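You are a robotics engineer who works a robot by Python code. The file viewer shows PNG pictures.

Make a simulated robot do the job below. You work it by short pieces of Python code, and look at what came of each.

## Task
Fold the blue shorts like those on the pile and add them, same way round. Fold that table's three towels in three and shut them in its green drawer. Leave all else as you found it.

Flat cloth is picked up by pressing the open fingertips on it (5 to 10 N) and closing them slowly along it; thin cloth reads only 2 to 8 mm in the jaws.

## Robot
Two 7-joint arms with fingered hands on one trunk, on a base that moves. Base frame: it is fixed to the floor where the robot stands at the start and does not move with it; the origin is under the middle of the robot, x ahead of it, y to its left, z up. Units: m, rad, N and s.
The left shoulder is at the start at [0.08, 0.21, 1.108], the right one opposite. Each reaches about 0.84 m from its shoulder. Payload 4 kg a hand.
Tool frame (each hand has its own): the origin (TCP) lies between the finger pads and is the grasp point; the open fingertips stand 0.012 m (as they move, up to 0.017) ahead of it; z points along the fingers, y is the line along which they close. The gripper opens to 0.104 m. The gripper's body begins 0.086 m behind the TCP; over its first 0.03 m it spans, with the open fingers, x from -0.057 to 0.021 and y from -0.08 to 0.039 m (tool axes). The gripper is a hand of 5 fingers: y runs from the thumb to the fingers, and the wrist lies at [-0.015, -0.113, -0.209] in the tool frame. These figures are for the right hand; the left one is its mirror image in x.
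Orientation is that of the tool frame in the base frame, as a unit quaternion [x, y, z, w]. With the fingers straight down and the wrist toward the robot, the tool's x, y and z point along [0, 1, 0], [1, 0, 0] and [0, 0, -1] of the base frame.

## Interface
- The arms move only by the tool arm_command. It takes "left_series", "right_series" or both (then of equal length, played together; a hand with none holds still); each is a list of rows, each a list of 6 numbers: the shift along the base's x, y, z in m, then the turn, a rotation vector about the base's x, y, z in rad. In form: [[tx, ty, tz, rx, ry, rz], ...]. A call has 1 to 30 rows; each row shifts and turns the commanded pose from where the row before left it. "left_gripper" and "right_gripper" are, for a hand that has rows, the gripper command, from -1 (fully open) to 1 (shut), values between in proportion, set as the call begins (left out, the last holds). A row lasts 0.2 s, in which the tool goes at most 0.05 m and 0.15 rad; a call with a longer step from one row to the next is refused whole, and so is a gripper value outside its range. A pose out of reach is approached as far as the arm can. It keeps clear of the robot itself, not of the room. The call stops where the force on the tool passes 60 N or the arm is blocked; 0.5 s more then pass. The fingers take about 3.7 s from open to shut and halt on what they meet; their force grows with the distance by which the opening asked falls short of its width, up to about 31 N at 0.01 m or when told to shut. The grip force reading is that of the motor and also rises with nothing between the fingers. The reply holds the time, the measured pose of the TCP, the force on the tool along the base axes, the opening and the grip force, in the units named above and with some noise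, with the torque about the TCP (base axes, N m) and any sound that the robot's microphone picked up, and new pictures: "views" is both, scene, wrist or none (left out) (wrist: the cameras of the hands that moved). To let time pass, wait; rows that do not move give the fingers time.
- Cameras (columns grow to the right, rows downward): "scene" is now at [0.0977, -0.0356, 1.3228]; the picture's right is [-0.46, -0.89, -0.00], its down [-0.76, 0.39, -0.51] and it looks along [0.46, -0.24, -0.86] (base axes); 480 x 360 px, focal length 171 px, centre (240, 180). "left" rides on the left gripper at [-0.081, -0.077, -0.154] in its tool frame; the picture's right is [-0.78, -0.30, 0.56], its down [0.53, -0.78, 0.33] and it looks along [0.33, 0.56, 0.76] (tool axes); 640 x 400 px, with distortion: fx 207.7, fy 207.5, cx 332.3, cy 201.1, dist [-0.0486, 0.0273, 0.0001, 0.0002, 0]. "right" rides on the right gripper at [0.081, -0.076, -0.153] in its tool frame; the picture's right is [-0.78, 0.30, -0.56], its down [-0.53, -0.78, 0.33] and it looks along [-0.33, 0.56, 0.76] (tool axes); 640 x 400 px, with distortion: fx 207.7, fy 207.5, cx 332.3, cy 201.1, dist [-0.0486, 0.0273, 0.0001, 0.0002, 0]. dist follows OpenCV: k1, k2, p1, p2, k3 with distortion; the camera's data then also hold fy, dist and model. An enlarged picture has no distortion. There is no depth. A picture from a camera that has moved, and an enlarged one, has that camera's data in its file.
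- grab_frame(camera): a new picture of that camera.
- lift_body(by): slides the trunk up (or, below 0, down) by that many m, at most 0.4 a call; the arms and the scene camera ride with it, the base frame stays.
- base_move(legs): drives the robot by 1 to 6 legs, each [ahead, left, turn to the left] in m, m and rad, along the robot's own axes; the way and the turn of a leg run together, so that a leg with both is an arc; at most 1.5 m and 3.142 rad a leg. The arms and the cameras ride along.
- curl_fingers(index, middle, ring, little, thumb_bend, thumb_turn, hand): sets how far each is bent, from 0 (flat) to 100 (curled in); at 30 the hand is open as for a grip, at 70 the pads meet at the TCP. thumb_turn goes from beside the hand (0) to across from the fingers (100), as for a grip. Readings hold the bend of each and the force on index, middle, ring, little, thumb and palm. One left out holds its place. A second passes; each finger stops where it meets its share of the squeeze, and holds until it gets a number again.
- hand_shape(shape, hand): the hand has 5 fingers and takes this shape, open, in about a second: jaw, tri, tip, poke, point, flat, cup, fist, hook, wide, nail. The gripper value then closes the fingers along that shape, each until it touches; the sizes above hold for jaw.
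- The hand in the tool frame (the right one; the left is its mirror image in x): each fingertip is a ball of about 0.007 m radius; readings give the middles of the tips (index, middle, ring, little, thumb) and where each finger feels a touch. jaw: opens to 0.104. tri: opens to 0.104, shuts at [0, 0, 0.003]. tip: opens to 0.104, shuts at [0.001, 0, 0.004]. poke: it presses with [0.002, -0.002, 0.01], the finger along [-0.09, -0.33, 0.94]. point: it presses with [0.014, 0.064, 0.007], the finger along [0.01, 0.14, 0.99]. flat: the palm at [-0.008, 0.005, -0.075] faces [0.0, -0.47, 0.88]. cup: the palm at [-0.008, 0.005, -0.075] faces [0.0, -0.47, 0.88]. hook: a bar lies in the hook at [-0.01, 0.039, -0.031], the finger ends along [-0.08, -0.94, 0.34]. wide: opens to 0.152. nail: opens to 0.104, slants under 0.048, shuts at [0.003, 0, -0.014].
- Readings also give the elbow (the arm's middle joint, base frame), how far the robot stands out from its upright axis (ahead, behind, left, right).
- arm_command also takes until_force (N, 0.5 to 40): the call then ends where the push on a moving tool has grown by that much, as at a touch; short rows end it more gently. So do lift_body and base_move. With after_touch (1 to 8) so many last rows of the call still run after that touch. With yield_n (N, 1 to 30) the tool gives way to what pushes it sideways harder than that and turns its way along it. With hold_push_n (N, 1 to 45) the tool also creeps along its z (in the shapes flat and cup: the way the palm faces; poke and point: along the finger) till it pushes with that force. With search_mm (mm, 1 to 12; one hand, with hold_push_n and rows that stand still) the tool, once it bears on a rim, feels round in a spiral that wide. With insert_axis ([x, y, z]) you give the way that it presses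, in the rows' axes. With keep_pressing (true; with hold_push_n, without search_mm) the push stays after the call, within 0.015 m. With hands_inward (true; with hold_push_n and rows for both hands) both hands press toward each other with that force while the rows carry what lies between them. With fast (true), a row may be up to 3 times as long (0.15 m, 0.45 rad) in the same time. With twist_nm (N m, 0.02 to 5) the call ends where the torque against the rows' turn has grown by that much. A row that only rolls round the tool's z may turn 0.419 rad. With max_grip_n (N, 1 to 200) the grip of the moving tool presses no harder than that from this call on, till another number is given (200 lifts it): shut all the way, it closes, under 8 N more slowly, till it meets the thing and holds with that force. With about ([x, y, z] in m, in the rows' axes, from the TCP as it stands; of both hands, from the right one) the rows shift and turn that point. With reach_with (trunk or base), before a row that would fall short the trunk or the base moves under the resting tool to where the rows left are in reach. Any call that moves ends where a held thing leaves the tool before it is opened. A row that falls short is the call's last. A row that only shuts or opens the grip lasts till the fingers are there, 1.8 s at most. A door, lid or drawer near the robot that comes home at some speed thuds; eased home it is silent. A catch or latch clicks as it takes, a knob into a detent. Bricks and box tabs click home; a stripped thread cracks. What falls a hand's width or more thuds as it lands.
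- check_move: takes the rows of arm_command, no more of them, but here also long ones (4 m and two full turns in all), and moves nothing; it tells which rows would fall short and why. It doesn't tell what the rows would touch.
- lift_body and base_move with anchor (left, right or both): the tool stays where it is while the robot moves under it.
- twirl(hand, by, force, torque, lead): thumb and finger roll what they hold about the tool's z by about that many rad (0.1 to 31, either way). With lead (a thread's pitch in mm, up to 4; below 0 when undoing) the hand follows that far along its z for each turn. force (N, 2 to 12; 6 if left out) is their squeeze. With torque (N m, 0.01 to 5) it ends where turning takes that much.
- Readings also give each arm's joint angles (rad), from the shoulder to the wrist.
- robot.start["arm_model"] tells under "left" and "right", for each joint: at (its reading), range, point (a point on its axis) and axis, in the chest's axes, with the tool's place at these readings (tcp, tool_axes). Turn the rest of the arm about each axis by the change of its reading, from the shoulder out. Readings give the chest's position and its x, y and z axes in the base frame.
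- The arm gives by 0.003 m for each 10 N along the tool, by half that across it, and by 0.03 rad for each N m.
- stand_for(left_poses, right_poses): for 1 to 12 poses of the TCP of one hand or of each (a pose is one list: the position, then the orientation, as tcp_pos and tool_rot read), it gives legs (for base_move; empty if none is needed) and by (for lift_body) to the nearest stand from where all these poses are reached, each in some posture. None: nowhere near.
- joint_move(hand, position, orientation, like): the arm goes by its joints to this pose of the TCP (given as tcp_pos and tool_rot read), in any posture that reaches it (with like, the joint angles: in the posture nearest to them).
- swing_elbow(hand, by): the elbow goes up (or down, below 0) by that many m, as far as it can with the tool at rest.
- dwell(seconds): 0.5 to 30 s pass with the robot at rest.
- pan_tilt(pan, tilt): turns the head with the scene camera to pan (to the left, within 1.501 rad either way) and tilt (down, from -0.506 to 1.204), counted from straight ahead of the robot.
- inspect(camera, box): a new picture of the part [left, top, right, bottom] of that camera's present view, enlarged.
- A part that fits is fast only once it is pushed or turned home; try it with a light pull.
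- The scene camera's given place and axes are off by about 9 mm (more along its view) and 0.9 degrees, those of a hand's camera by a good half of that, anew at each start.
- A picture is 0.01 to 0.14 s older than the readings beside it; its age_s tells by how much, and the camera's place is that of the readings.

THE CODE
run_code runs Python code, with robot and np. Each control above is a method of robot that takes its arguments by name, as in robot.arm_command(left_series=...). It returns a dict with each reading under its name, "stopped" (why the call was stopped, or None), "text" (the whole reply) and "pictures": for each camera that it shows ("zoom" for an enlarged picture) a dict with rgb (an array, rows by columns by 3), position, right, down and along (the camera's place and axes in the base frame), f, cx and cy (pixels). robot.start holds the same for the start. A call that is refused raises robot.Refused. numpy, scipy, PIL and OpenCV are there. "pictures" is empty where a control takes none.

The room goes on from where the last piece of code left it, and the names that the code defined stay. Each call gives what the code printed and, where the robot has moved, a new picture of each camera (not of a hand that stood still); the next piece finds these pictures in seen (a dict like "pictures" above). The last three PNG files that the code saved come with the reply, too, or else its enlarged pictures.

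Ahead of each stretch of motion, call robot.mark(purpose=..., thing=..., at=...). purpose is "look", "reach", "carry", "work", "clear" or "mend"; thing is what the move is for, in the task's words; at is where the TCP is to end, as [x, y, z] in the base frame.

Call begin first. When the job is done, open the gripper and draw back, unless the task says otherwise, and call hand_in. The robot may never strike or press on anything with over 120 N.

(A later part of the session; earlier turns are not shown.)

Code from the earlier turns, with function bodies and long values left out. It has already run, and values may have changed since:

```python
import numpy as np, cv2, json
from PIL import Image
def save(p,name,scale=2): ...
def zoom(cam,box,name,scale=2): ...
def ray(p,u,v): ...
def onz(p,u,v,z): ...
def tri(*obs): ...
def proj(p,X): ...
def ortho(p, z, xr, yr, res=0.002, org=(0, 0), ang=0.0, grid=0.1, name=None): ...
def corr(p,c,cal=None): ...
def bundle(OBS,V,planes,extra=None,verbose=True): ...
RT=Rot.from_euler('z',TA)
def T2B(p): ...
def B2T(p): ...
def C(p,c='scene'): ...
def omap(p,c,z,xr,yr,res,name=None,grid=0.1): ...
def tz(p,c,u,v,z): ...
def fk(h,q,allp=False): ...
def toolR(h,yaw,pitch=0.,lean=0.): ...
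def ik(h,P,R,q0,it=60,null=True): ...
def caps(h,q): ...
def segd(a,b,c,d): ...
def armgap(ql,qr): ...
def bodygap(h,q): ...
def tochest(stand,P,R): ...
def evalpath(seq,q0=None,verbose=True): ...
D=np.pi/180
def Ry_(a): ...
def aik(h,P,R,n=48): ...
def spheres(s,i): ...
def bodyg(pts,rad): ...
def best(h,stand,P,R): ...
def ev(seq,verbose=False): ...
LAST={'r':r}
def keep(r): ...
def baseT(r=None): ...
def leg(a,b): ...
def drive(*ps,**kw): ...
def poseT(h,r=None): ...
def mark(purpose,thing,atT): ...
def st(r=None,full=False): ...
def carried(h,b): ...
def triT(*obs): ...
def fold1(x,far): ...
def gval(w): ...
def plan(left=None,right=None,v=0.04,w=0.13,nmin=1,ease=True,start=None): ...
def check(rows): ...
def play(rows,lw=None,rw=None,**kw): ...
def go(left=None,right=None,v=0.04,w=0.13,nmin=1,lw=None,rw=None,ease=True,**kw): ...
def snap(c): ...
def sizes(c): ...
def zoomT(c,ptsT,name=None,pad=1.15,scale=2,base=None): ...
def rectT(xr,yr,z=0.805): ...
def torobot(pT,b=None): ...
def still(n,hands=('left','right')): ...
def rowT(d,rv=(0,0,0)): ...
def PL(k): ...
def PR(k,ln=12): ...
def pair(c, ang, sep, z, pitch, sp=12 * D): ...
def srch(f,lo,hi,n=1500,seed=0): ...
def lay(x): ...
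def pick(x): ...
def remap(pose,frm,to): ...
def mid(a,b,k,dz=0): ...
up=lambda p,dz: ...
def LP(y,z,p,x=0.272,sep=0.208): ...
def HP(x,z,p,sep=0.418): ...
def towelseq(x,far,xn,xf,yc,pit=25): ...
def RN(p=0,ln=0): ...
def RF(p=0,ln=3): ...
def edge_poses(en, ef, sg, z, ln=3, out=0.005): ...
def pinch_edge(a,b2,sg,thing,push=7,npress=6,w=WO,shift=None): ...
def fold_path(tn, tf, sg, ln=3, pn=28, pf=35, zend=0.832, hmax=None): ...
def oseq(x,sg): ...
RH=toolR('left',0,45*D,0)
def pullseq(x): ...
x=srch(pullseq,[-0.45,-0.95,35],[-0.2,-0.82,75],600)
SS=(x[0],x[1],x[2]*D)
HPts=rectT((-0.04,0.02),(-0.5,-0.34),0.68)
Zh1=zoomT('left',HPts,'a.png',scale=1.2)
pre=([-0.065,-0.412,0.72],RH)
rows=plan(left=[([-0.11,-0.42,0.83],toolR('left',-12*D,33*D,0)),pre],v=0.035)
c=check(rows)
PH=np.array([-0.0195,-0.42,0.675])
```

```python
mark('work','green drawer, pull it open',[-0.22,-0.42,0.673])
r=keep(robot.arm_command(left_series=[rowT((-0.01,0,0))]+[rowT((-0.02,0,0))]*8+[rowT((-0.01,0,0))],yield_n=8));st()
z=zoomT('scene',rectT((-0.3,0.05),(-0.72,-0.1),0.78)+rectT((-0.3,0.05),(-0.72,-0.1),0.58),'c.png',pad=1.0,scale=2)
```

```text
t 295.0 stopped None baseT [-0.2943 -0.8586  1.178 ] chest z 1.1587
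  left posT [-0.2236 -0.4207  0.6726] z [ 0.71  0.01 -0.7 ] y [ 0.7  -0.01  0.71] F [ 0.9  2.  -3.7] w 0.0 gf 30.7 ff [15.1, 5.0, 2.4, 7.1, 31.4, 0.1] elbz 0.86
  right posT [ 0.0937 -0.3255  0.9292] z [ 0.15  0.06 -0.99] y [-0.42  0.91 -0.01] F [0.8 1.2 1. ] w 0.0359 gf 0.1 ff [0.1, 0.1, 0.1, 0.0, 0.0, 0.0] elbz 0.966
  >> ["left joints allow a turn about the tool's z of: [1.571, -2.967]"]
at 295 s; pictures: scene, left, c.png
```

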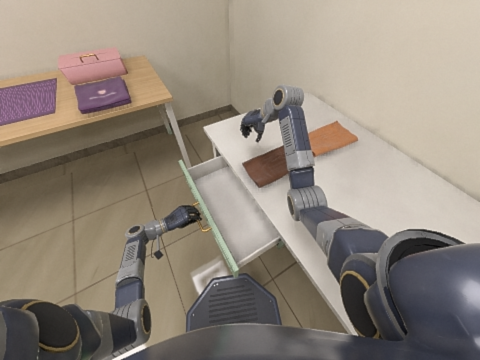

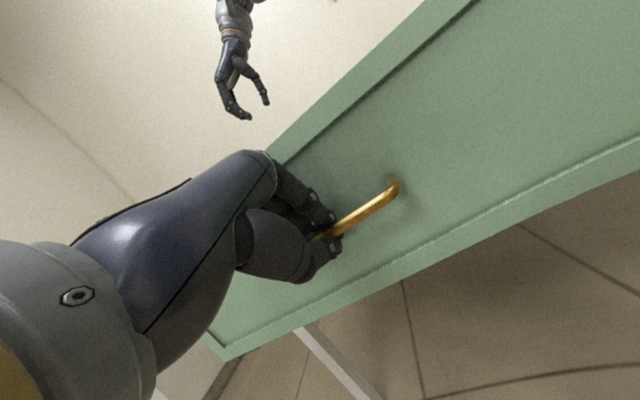

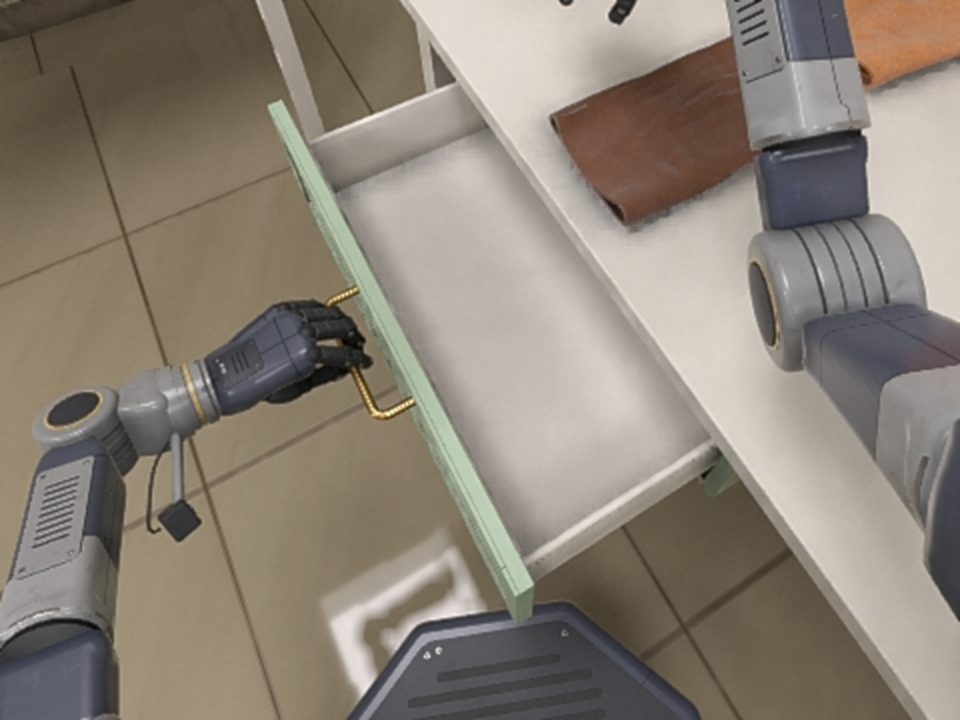

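```python
mark('work','green drawer, pull it open',[-0.33,-0.42,0.673])
r=keep(robot.arm_command(left_series=[rowT((-0.005,0,0))]*20,until_force=10));st()
z=zoomT('scene',rectT((-0.38,0.05),(-0.72,-0.1),0.78)+rectT((-0.38,0.05),(-0.72,-0.1),0.58),'c.png',pad=1.0,scale=2)
```

```text
t 299.5 stopped None baseT [-0.2943 -0.8586  1.178 ] chest z 1.1587
  left posT [-0.3224 -0.4206  0.6727] z [ 0.71  0.01 -0.7 ] y [ 0.7  -0.02  0.71] F [ 2.6 -0.7 -5.1] w 0.0 gf 30.8 ff [15.2, 4.7, 2.3, 7.2, 31.6, 0.0] elbz 0.862
  right posT [ 0.0935 -0.3256  0.9292] z [ 0.15  0.06 -0.99] y [-0.42  0.91 -0.01] F [0.6 1.  0.8] w 0.0359 gf 0.0 ff [0.0, 0.0, 0.0, 0.0, 0.0, 0.0] elbz 0.966
  >> ["left joints allow a turn about the tool's z of: [1.222, -2.967]"]
at 300 s; pictures: scene, left, c.png
```

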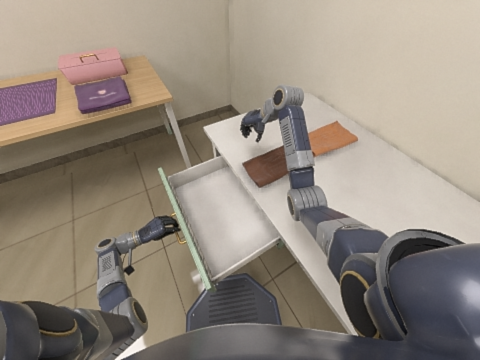

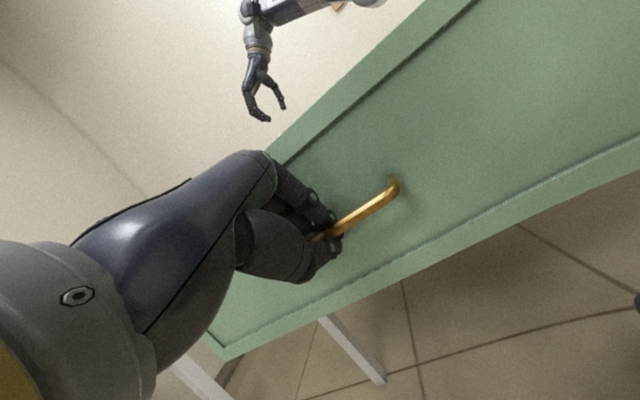

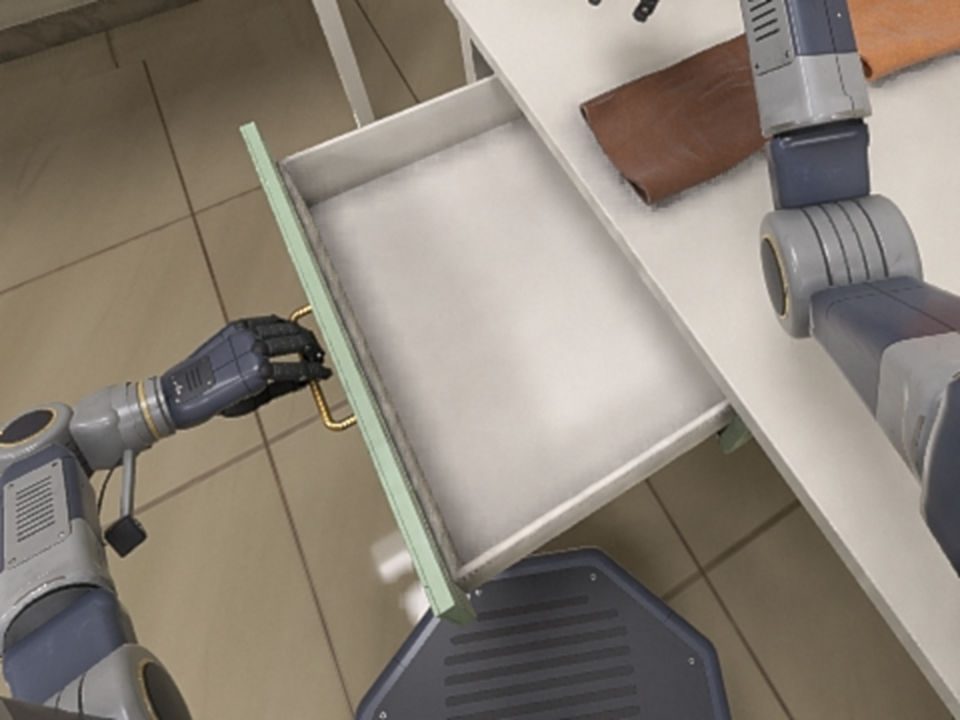

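```python
mark('work','green drawer, pull it open',[-0.41,-0.42,0.673])
r=keep(robot.arm_command(left_series=[rowT((-0.005,0,0.0002))]*18,until_force=9));st()
Zd1=zoomT('scene',rectT((-0.45,0.05),(-0.72,-0.1),0.78)+rectT((-0.45,0.05),(-0.72,-0.1),0.58),'c.png',pad=1.0,scale=2.5)
```

```text
t 302.2 stopped stopped in row 11 (left hand): the force on the tool changed by as much as was asked; the commanded pose now lies on the row's line, as far along as the tool got baseT [-0.2944 -0.8586  1.18  ] chest z 1.1588
  left posT [-0.3654 -0.4204  0.6717] z [ 0.71  0.01 -0.7 ] y [ 0.7  -0.02  0.71] F [ 1.8  2.  -2.9] w 0.0 gf 31.2 ff [16.4, 0.0, 2.0, 5.8, 30.5, 0.0] elbz 0.865
  right posT [ 0.0932 -0.3252  0.9288] z [ 0.15  0.06 -0.99] y [-0.42  0.91 -0.01] F [1.2 0.6 0.1] w 0.0359 gf 0.0 ff [0.0, 0.0, 0.0, 0.0, 0.1, 0.0] elbz 0.966
  >> ["left joints allow a turn about the tool's z of: [1.047, -4.712]", "stopped in row 11 (left hand): the force on the tool changed by as much as was asked; the commanded pose now lies on the row's line, as far along as the tool got"]
at 302 s; pictures: scene, left, c.png
```

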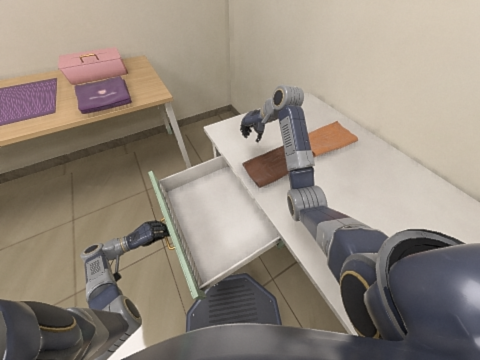

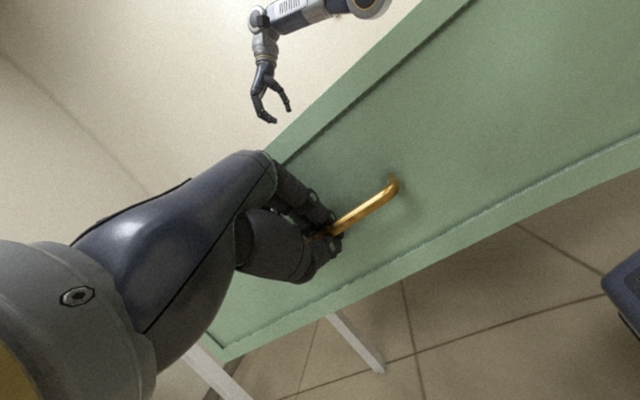

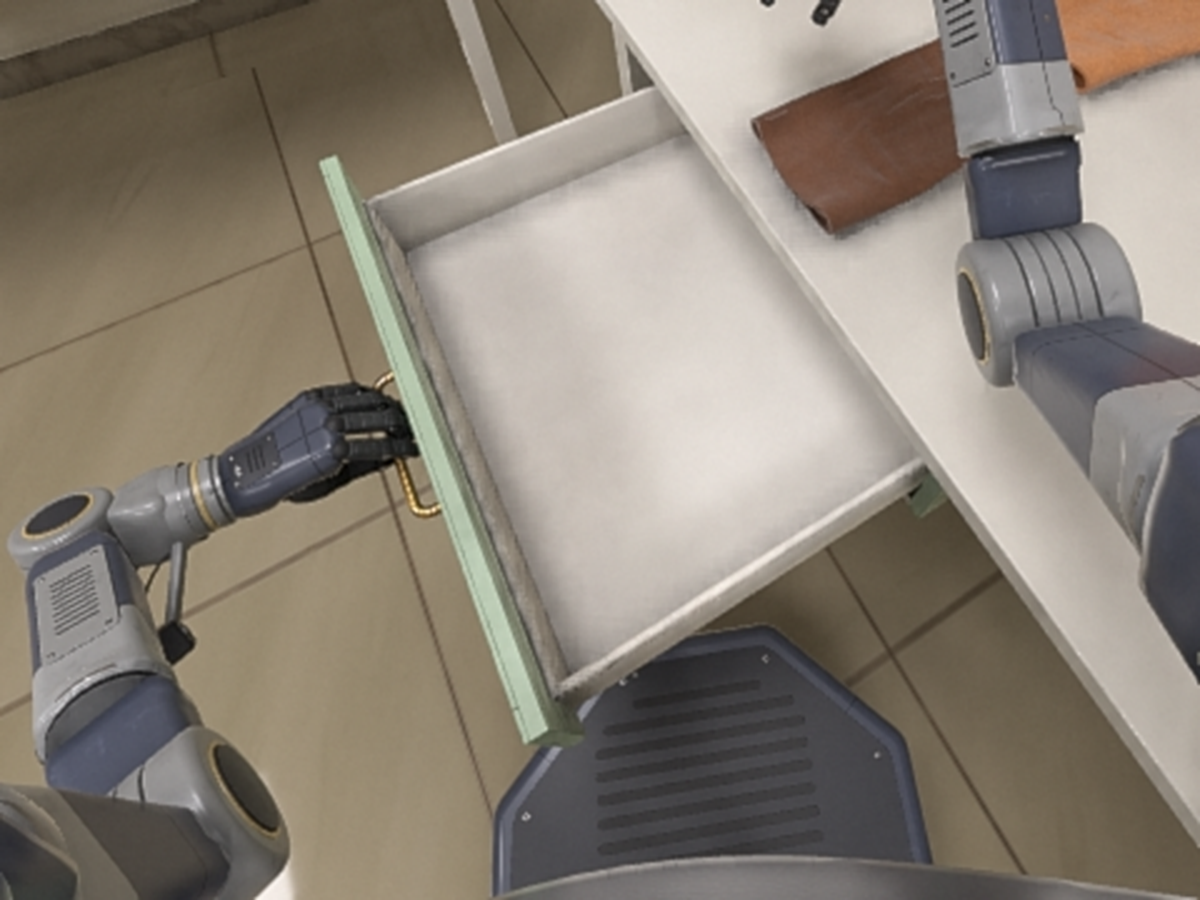

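```python
mark('clear','green drawer, handle',[-0.42,-0.42,0.74])
r=keep(robot.arm_command(**still(5,('left',)),left_gripper=gval(0.038)))
l0=poseT('left')
rows=plan(left=[(l0[0]+[-0.03,0,0.018],RH),(l0[0]+[-0.055,0,0.08],toolR('left',0,38*D,0)),([-0.39,-0.42,0.85],toolR('left',5*D,22*D,0)),([-0.25,-0.42,0.89],toolR('left',5*D,10*D,0))],
          right=[mid(poseT('right'),([0.27,-0.50,0.95],toolR('right',20*D,0,0)),k) for k in (0.1,0.35,0.7,1)],v=0.03)
c=check(rows)
if 'every row is in reach' in c['text']:
    mark('reach','brown towel',[-0.25,-0.42,0.89])
    play(rows,lw=0.05,rw=0.05);st()
```

```text
check: 15 rows; every row is in reach
left fingertips at the last pose, as now bent (base frame): [[0.151, -0.413, 0.892], [0.154, -0.394, 0.892], [0.153, -0.379, 0.895], [0.155, -0.364, 0.908], [0.099, -0.401, 0.884]]
right fingertips at the last pose, as now bent (base frame): [[0.648, -0.563, 0.946], [0.651, -0.58, 0.946], [0.653, -0.595, 0.949], [0.659, -0.611, 0.962], [0.598, -0.578, 0.947]]
t 309.1 stopped None baseT [-0.2943 -0.8586  1.178 ] chest z 1.1582
  left posT [-0.2505 -0.4201  0.8907] z [ 0.17  0.01 -0.98] y [0.98 0.08 0.17] F [-0.1  1.   0.4] w 0.0507 gf 0.0 ff [0.1, 0.0, 0.0, 0.1, 0.0, 0.0] elbz 0.875
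  right posT [ 0.271  -0.4992  0.9498] z [ 0.  0. -1.] y [0.94 0.34 0.  ] F [-0.7  0.9  0.8] w 0.0489 gf 0.1 ff [0.1, 0.0, 0.0, 0.0, 0.1, 0.1] elbz 0.933
  >> ["left joints allow a turn about the tool's z of: [2.967, -1.745]", "right joints allow a turn about the tool's z of: [1.745, -2.618]"]
at 309 s; pictures: scene, right, left
```

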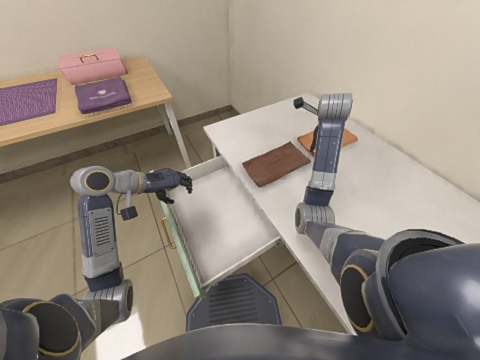

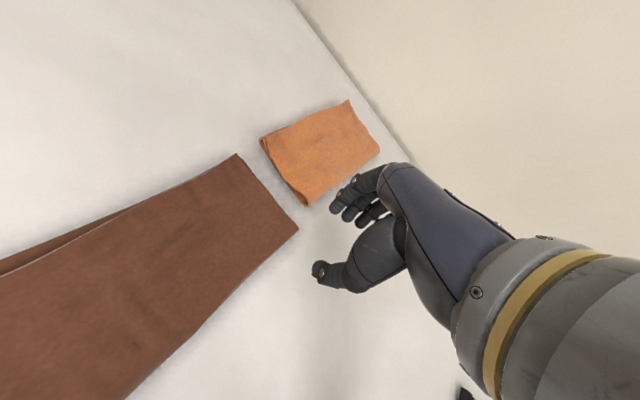

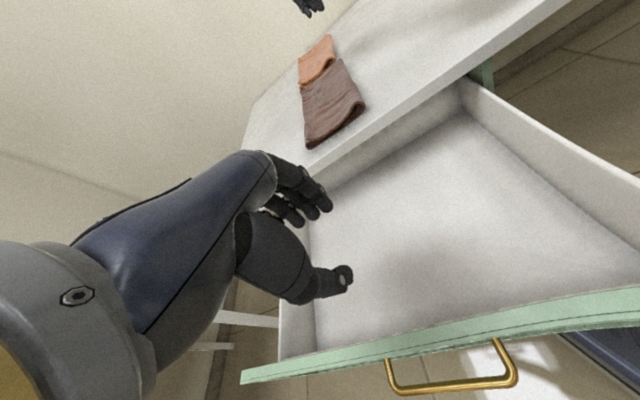

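```python
Ld=seen['left'];Zd2=zoom('left',[250,50,640,400],'a.png',2)
def plane(p,c,s,a,b):
    q=corr(p,c);o,d1=ray(q,a[0]/s,a[1]/s);_,d2=ray(q,b[0]/s,b[1]/s);n=RT.inv().apply(np.cross(d1,d2));n/=np.linalg.norm(n);return n,n@B2T(o)
def lineat(p1,p2,X):
    return np.linalg.solve(np.array([p1[0],p2[0],[1,0,0]]),[p1[1],p2[1],X])
print('left floor edge',lineat(plane(Zd1,'scene',2.5,(407,252),(688,135)),plane(Ld,'left',1,(310,235),(317,350)),-0.15))
print('left top edge',lineat(plane(Zd1,'scene',2.5,(372,200),(655,88)),plane(Ld,'left',1,(281,300),(279,360)),-0.15))
print('right top edge',lineat(plane(Zd1,'scene',2.5,(560,688),(920,460)),plane(Ld,'left',1,(470,78),(640,179)),-0.15))
print('front top left',triT((Zd1,'scene',2.5,337,155),(Ld,'left',1,242,371)))
for zz in (0.60,0.61,0.62):
    print(zz,'back right',tz(Ld,'left',465,110,zz),'right edge',tz(Ld,'left',640,250,zz),'back left',tz(Ld,'left',330,192,zz),'front left',tz(Zd1,'scene',407/2.5,252/2.5,zz),'front',tz(Zd1,'scene',540/2.5,590/2.5,zz))
```

```text
left floor edge [-0.15   -0.1925  0.6432]
left top edge [-0.15   -0.1659  0.7155]
right top edge [-0.15   -0.6708  0.723 ]
front top left (array([-0.3207, -0.1563,  0.7831]), array([0.0031, 0.0031]))
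0.6 back right [ 0.1157 -0.676   0.6   ] right edge [-0.2646 -0.6751  0.6   ] back left [ 0.1167 -0.2521  0.6   ] front left [-0.3149 -0.1573  0.6   ] front [-0.3174 -0.5726  0.6   ]
0.61 back right [ 0.1049 -0.6719  0.61  ] right edge [-0.2664 -0.671   0.61  ] back left [ 0.1058 -0.2582  0.61  ] front left [-0.314 -0.165  0.61 ] front [-0.3164 -0.575   0.61  ]
0.62 back right [ 0.094  -0.6679  0.62  ] right edge [-0.2683 -0.667   0.62  ] back left [ 0.0949 -0.2642  0.62  ] front left [-0.313  -0.1726  0.62  ] front [-0.3154 -0.5775  0.62  ]
at 309 s; pictures: a.png
```

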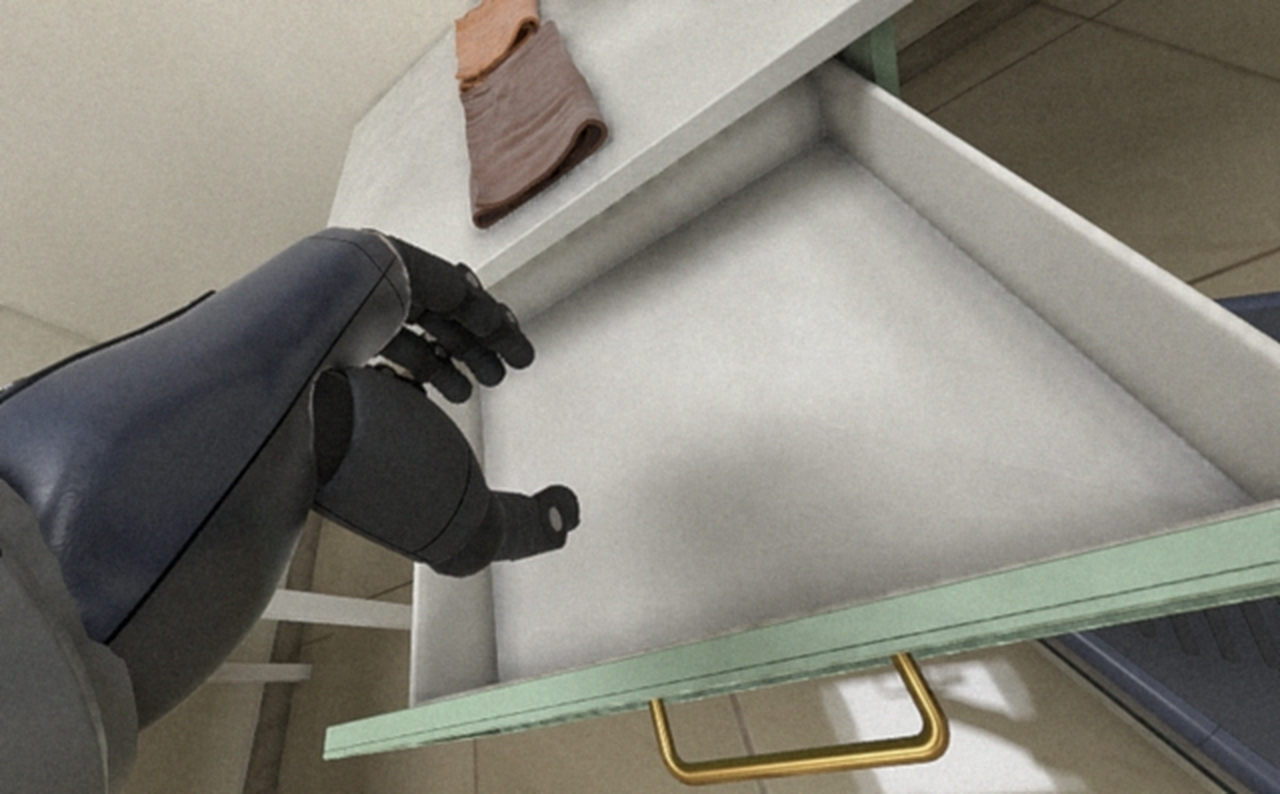

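```python
Zb_=zoomT('scene',rectT((0.0,0.35),(-0.52,-0.3),0.82),None)
omap(Zb_,'scene',0.815,(-0.02,0.36),(-0.53,-0.29),0.0006,'o.png',grid=0.02)
def pinch_end(h,edge,yaw,thing,w=0.05,out=0.008,push=8,via=None):
    f=np.array([np.cos(yaw),np.sin(yaw),0]);l=np.array([-f[1],f[0],0]);sg=1 if h=='right' else -1
    P=np.array([edge[0],edge[1],0.818])+f*(w/2+0.007-out)+l*sg*0.005;R=toolR(h,yaw)
    rows=plan(**{h:(via or [])+[(P+[0,0,0.055],R),(P+[0,0,0.018],R),(P,R)]},v=0.026);c=check(rows)
    if 'every row is in reach' not in c['text']: return None
    mark('reach',thing,P);play(rows)
    r=keep(robot.arm_command(**still(6,(h,)),hold_push_n=push))
    for k in range(2):
        if r[h+'_ft_force'][2]>5: break
        r=keep(robot.arm_command(**still(4,(h,)),hold_push_n=push))
    print('pressed',poseT(h)[0],r[h+'_ft_force'])
    zoom(h,[250,150,430,320],'a.png',1.0)
    mark('work',thing+', pinch',P);n=int(round(w/2/0.0028))
    r=keep(robot.arm_command(**{h+'_series':[rowT(f*0.0022)]*n+[[0.]*6]*3,h+'_gripper':1},hold_push_n=push))
    zoom(h,[250,150,430,320],'b.png',1.0)
    return r
r=pinch_end('left',(0.032,-0.412),0,'brown towel, near end');st()
```

```text
check: 15 rows; every row is in reach
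left fingertips at the last pose, as now bent (base frame): [[0.458, -0.465, 0.814], [0.462, -0.449, 0.814], [0.464, -0.433, 0.818], [0.468, -0.418, 0.83], [0.395, -0.448, 0.816]]
pressed [ 0.0575 -0.4166  0.8189] [-0.3, 3.0, 7.0]
t 316.9 stopped None baseT [-0.2943 -0.8586  1.178 ] chest z 1.1592
  left posT [ 0.0784 -0.4167  0.8197] z [ 0.  0. -1.] y [1. 0. 0.] F [-1.3  0.7  8.2] w 0.0005 gf 30.9 ff [0.0, 0.0, 0.0, 0.0, 0.1, 0.1] elbz 0.986
  right posT [ 0.2711 -0.4997  0.95  ] z [ 0.  0. -1.] y [0.94 0.34 0.  ] F [-0.3  1.1  1.2] w 0.0489 gf 0.1 ff [0.0, 0.0, 0.1, 0.0, 0.1, 0.0] elbz 0.933
  >> ["left joints allow a turn about the tool's z of: [0.524, -1.745]"]
at 317 s; pictures: scene, left, o.png, a.png, b.png
```

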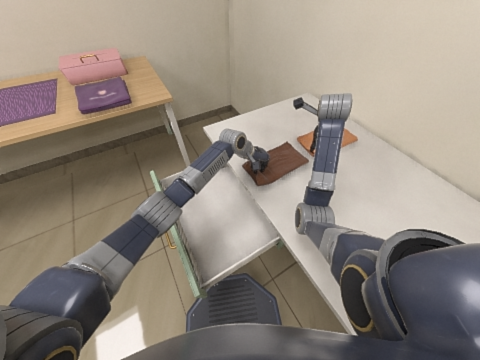

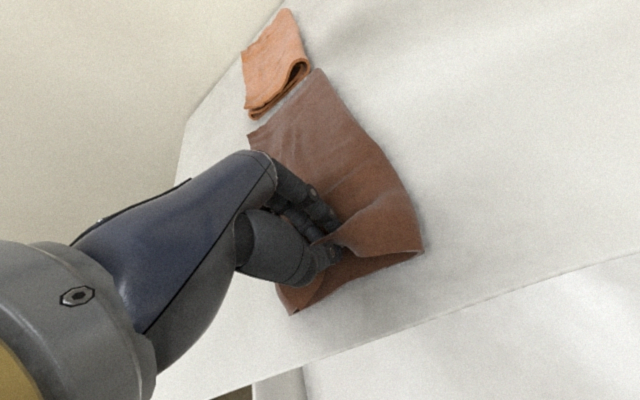

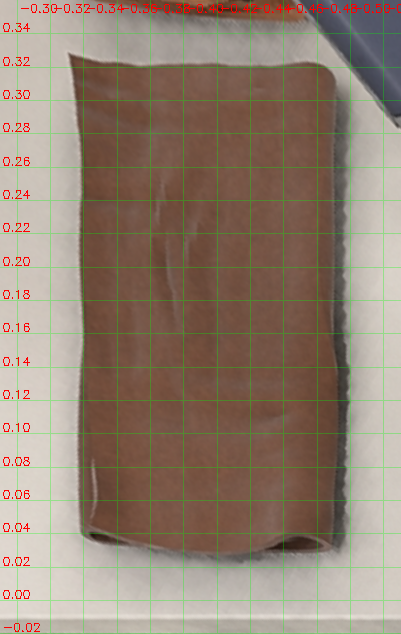

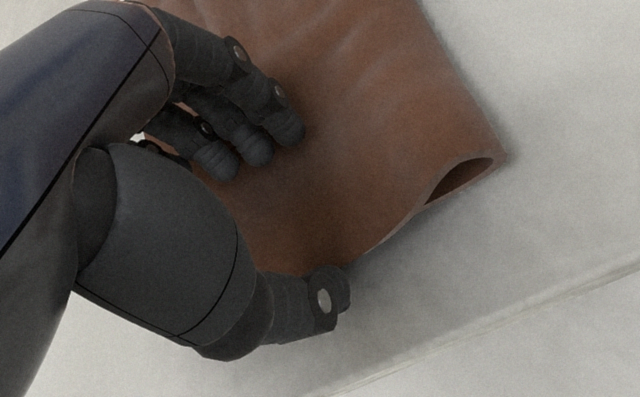

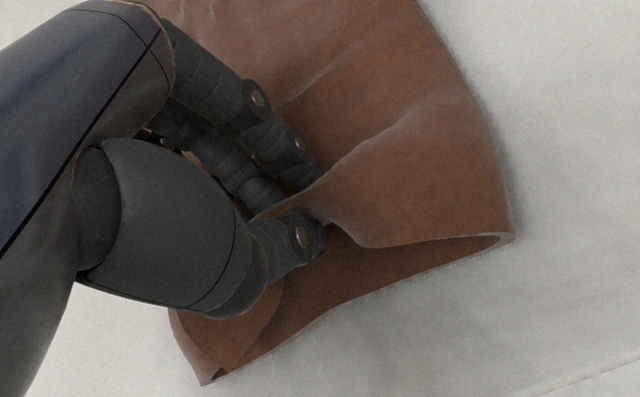

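```python
l0=poseT('left')
mark('mend','brown towel, near end',[0.085,-0.417,0.86])
r=keep(robot.arm_command(left_series=[rowT((-0.002,0,0.0012))]*8,left_gripper=gval(0.05)))
r=go(left=[([0.06,-0.417,0.85],l0[1]),([0.08,-0.417,0.862],l0[1])],v=0.015);st()
zoom('left',[230,130,470,360],'a.png',1.4)
z=zoomT('scene',rectT((0.0,0.35),(-0.52,-0.3),0.82),'b.png',scale=1.6)
```

```text
t 320.5 stopped None baseT [-0.2943 -0.8586  1.178 ] chest z 1.1591
  left posT [ 0.0794 -0.4176  0.862 ] z [-0.  0. -1.] y [ 1.  0. -0.] F [-2.8  2.2  0.8] w 0.0507 gf 0.0 ff [0.1, 0.0, 0.0, 0.0, 0.0, 0.1] elbz 1.0
  right posT [ 0.2716 -0.4995  0.9495] z [-0.  0. -1.] y [0.94 0.34 0.  ] F [-0.4  0.9  1.1] w 0.0489 gf 0.1 ff [0.1, 0.1, 0.0, 0.1, 0.0, 0.0] elbz 0.933
  >> ["left joints allow a turn about the tool's z of: [0.698, -1.92]"]
at 320 s; pictures: scene, left, a.png, b.png
```

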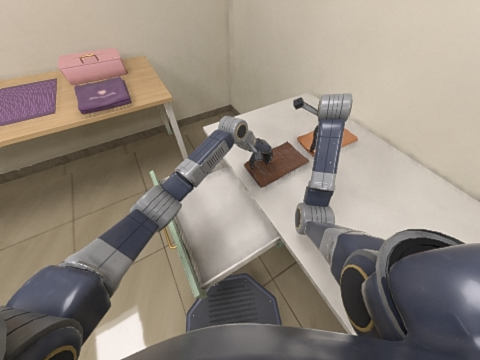

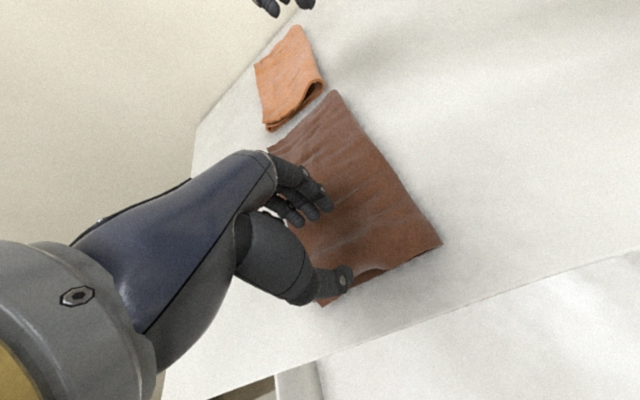

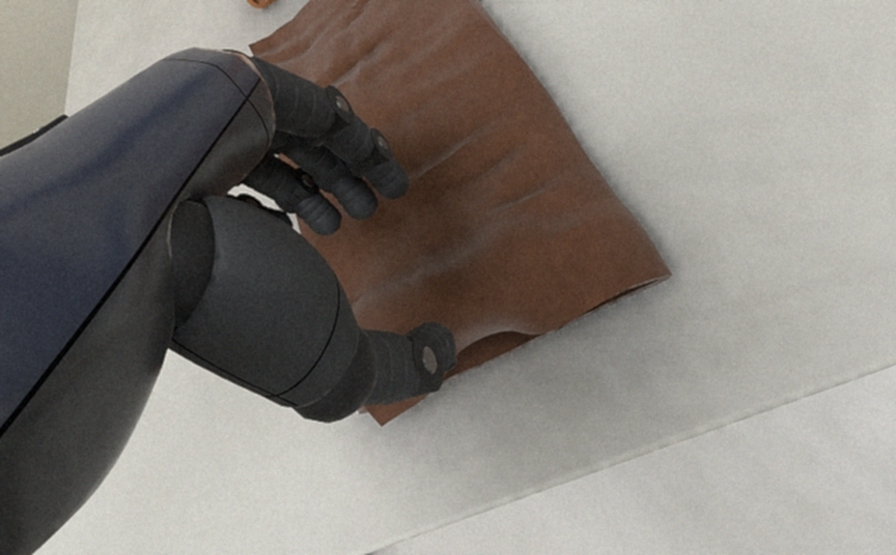

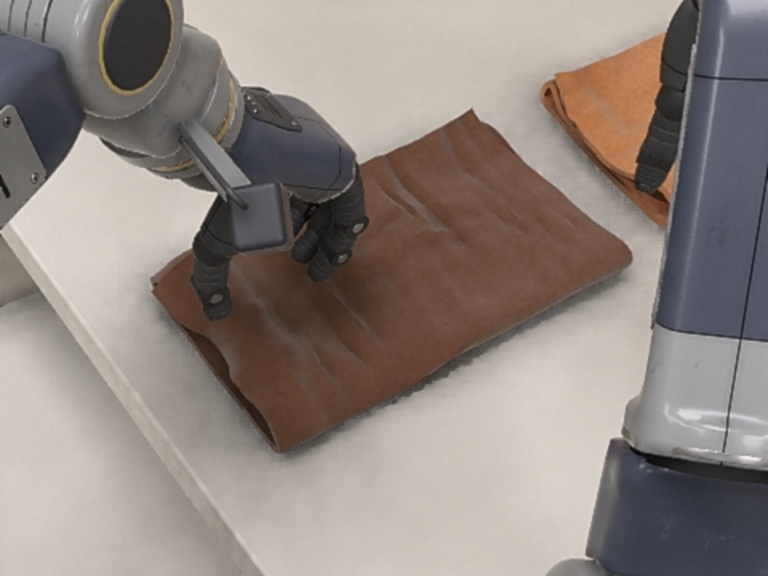

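```python
st()
```

```text
t 320.5 stopped None baseT [-0.2943 -0.8586  1.178 ] chest z 1.1591
  left posT [ 0.0794 -0.4176  0.862 ] z [-0.  0. -1.] y [ 1.  0. -0.] F [-2.8  2.2  0.8] w 0.0507 gf 0.0 ff [0.1, 0.0, 0.0, 0.0, 0.0, 0.1] elbz 1.0
  right posT [ 0.2716 -0.4995  0.9495] z [-0.  0. -1.] y [0.94 0.34 0.  ] F [-0.4  0.9  1.1] w 0.0489 gf 0.1 ff [0.1, 0.1, 0.0, 0.1, 0.0, 0.0] elbz 0.933
  >> ["left joints allow a turn about the tool's z of: [0.698, -1.92]"]
at 320 s; pictures: none, as the robot has not moved
```

```python
p=snap('scene');save(p,'s.png',2)
pl=snap('left');save(pl,'l.png',1.5)
z=zoomT('scene',rectT((0.0,0.4),(-0.55,-0.28),0.81),'z.png',1.1,2)
print(LAST['r']['left_fingertips'],LAST['r']['right_fingertips'])
```

```text
[[-0.0062, 0.0326, 0.0044], [0.0111, 0.0318, 0.0035], [0.0267, 0.0321, -0.0003], [0.0425, 0.034, -0.0115], [0.0003, -0.0332, 0.003]] [[0.0062, 0.0317, 0.0039], [-0.0111, 0.0316, 0.0037], [-0.0274, 0.0321, 0.0009], [-0.0429, 0.0353, -0.0121], [-0.0006, -0.0331, 0.0038]]
at 320 s; pictures: s.png, l.png, z.png
```

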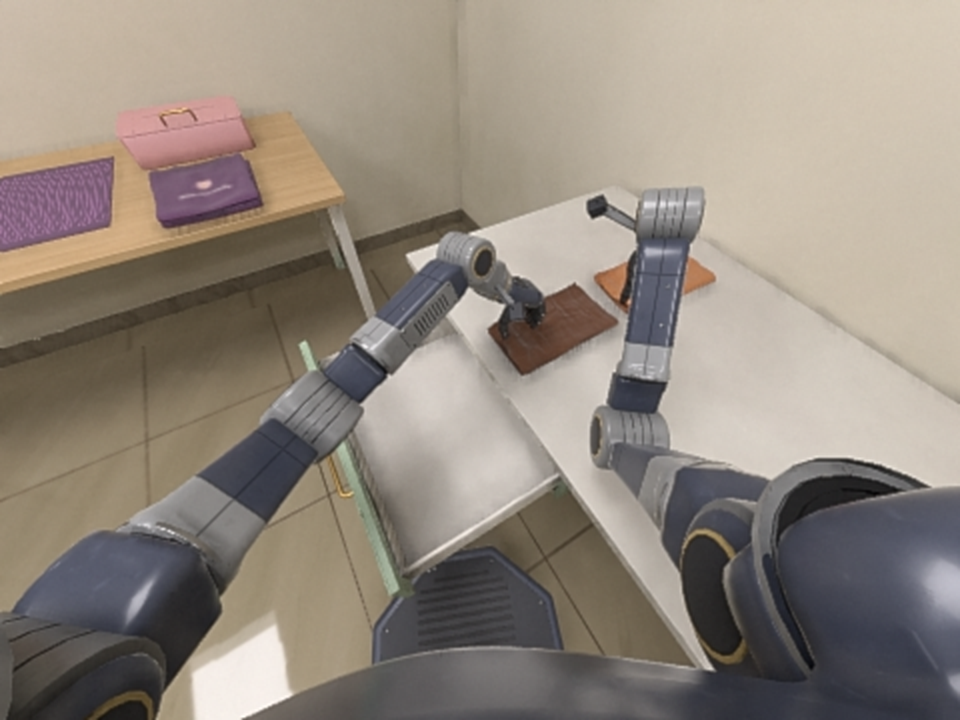

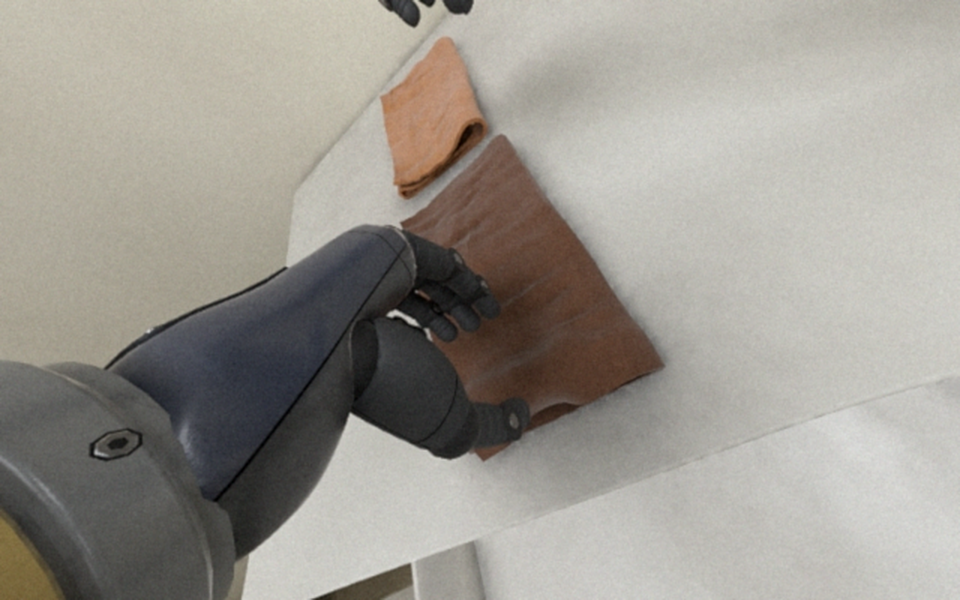

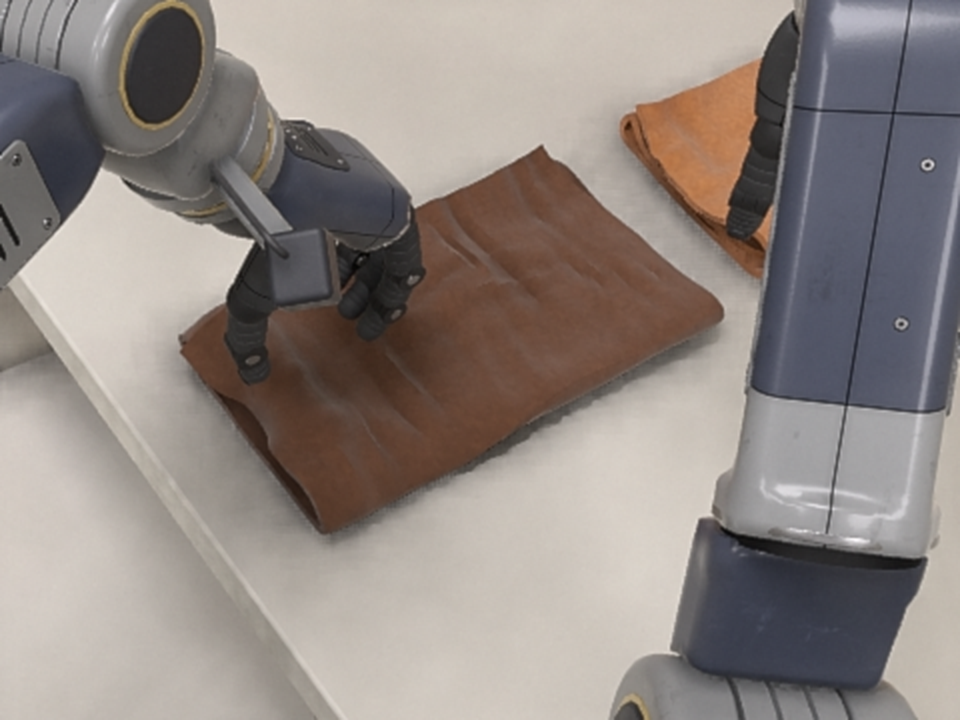

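```python
def pinch_in(h,c,yaw,thing,w=0.06,push=9,via=None,z0=0.823,purpose='reach',shift=0.0):
    f=np.array([np.cos(yaw),np.sin(yaw),0])
    P=np.array([c[0],c[1],z0]);R=toolR(h,yaw)
    rows=plan(**{h:(via or [])+[(P+[0,0,0.018],R),(P,R)]},v=0.02 if not via else 0.028,nmin=5);c=check(rows)
    if 'every row is in reach' not in c['text']: return None
    mark(purpose,thing,P);play(rows,**{h[0]+'w':w})
    r=keep(robot.arm_command(**still(6,(h,)),hold_push_n=push))
    for k in range(2):
        if r[h+'_ft_force'][2]>5.5: break
        r=keep(robot.arm_command(**still(4,(h,)),hold_push_n=push))
    print('pressed',poseT(h)[0],r[h+'_ft_force'],r[h+'_finger forces'],r[h+'_grip_width'])
    zoom(h,[250,150,430,320],'a.png',1.0)
    mark('work',thing+', pinch',P);n=int(round(w/2/0.0028))
    r=keep(robot.arm_command(**{h+'_series':[rowT(f*shift)]*n+[[0.]*6]*3,h+'_gripper':1},hold_push_n=push))
    zoom(h,[250,150,430,320],'b.png',1.0)
    return r
r=pinch_in('left',(0.094,-0.417),0,'brown towel')
st(full=True)
z=zoomT('scene',rectT((0.0,0.4),(-0.55,-0.28),0.81),'z.png',1.1,2)
```

```text
check: 5 rows; every row is in reach
left fingertips at the last pose, as now bent (base frame): [[0.495, -0.472, 0.819], [0.498, -0.455, 0.819], [0.5, -0.439, 0.824], [0.505, -0.425, 0.836], [0.432, -0.455, 0.82]]
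pressed [ 0.0953 -0.417   0.8188] [-2.7, 1.9, 7.3] [0.0, 0.0, 0.1, 0.1, 0.0, 0.0] 0.0595
t 329.0 stopped None baseT [-0.2943 -0.8586  1.178 ] chest z 1.1592
  left posT [ 0.0967 -0.4173  0.8183] z [ 0.02  0.01 -1.  ] y [1.   0.   0.02] F [0.2 1.1 9. ] w 0.006 gf 31.3 ff [0.0, 0.1, 0.0, 0.1, 0.0, 0.0] elbz 0.995
     q [-0.353, 1.044, -0.67, 0.698, 0.859, -1.019, -0.496] bend [67.0, 68.0, 70.0, 71.0, 66.0, 100.0] tips [[-0.0008, 0.011, 0.003], [0.012, 0.0099, 0.0043], [0.0281, 0.0063, 0.0011], [0.0423, 0.0074, -0.0117], [0.0022, -0.0118, 0.0033]]
  right posT [ 0.2714 -0.4999  0.95  ] z [ 0.  0. -1.] y [0.94 0.34 0.  ] F [-0.3  1.4  0.5] w 0.0489 gf 0.1 ff [0.0, 0.0, 0.0, 0.0, 0.0, 0.0] elbz 0.933
     q [0.284, 0.787, -0.035, 1.573, -0.318, -1.785, 0.421] bend [51.0, 51.0, 51.0, 51.0, 51.0, 100.0] tips [[0.0062, 0.0317, 0.0039], [-0.0111, 0.0316, 0.0037], [-0.0274, 0.0321, 0.0009], [-0.0429, 0.0353, -0.0121], [-0.0006, -0.0331, 0.0038]]
  >> ["left joints allow a turn about the tool's z of: [0.349, -1.745]"]
at 330 s; pictures: scene, left, a.png, b.png, z.png
```

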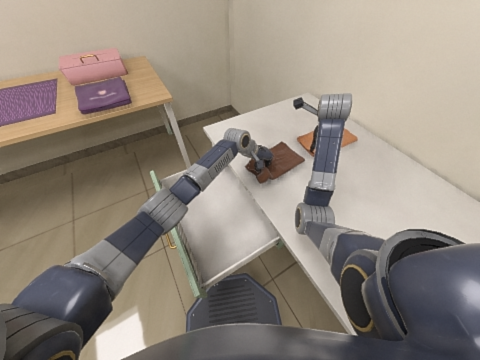

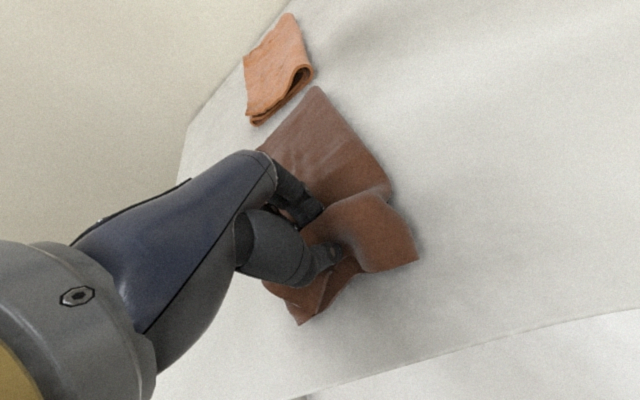

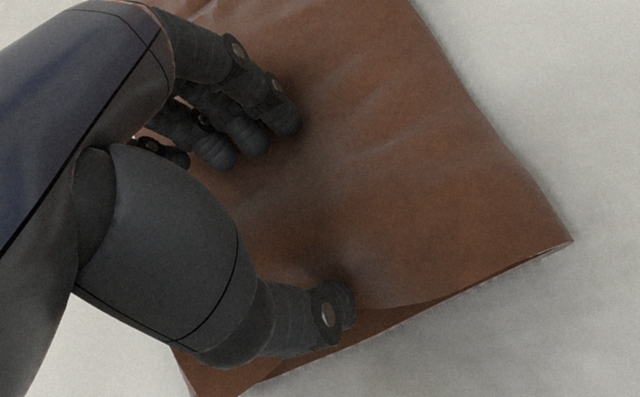

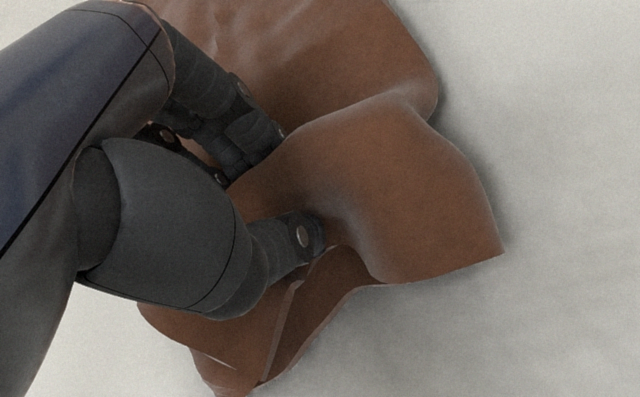

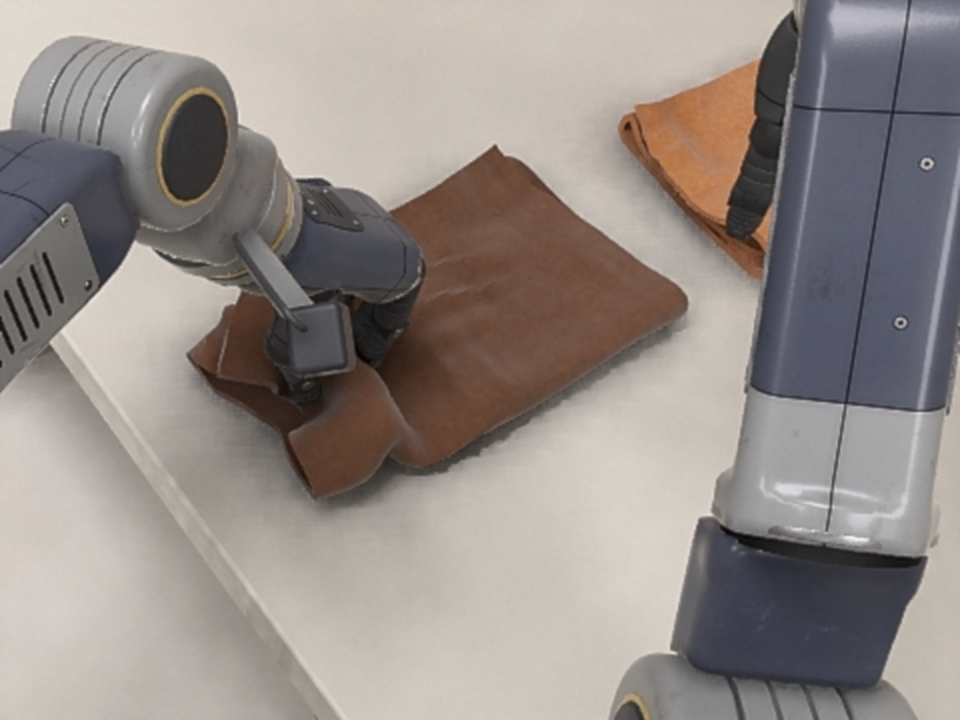

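```python
P=np.array([0.097,-0.417,0.895]);R=toolR('left',0,10*D)
mark('carry','brown towel',P)
r=go(left=[(P,R)],v=0.016)
st()
zoom('left',[240,130,460,350],'b.png',1.3)
z=zoomT('scene',rectT((0.0,0.4),(-0.55,-0.28),0.83),'z.png',1.1,2)
```

```text
t 331.4 stopped None baseT [-0.2943 -0.8586  1.178 ] chest z 1.1591
  left posT [ 0.0945 -0.4163  0.8894] z [ 0.16 -0.   -0.99] y [0.99 0.   0.16] F [ 0.7  1.8 -1.8] w 0.0029 gf 31.1 ff [0.1, 0.0, 0.1, 0.0, 0.0, 0.0] elbz 0.987
  right posT [ 0.2717 -0.4994  0.9496] z [-0.  0. -1.] y [0.94 0.34 0.  ] F [-0.1  1.3  0.5] w 0.0489 gf 0.0 ff [0.0, 0.0, 0.1, 0.1, 0.1, 0.1] elbz 0.933
  >> ["left joints allow a turn about the tool's z of: [0.698, -2.094]"]
at 332 s; pictures: scene, left, b.png, z.png
```

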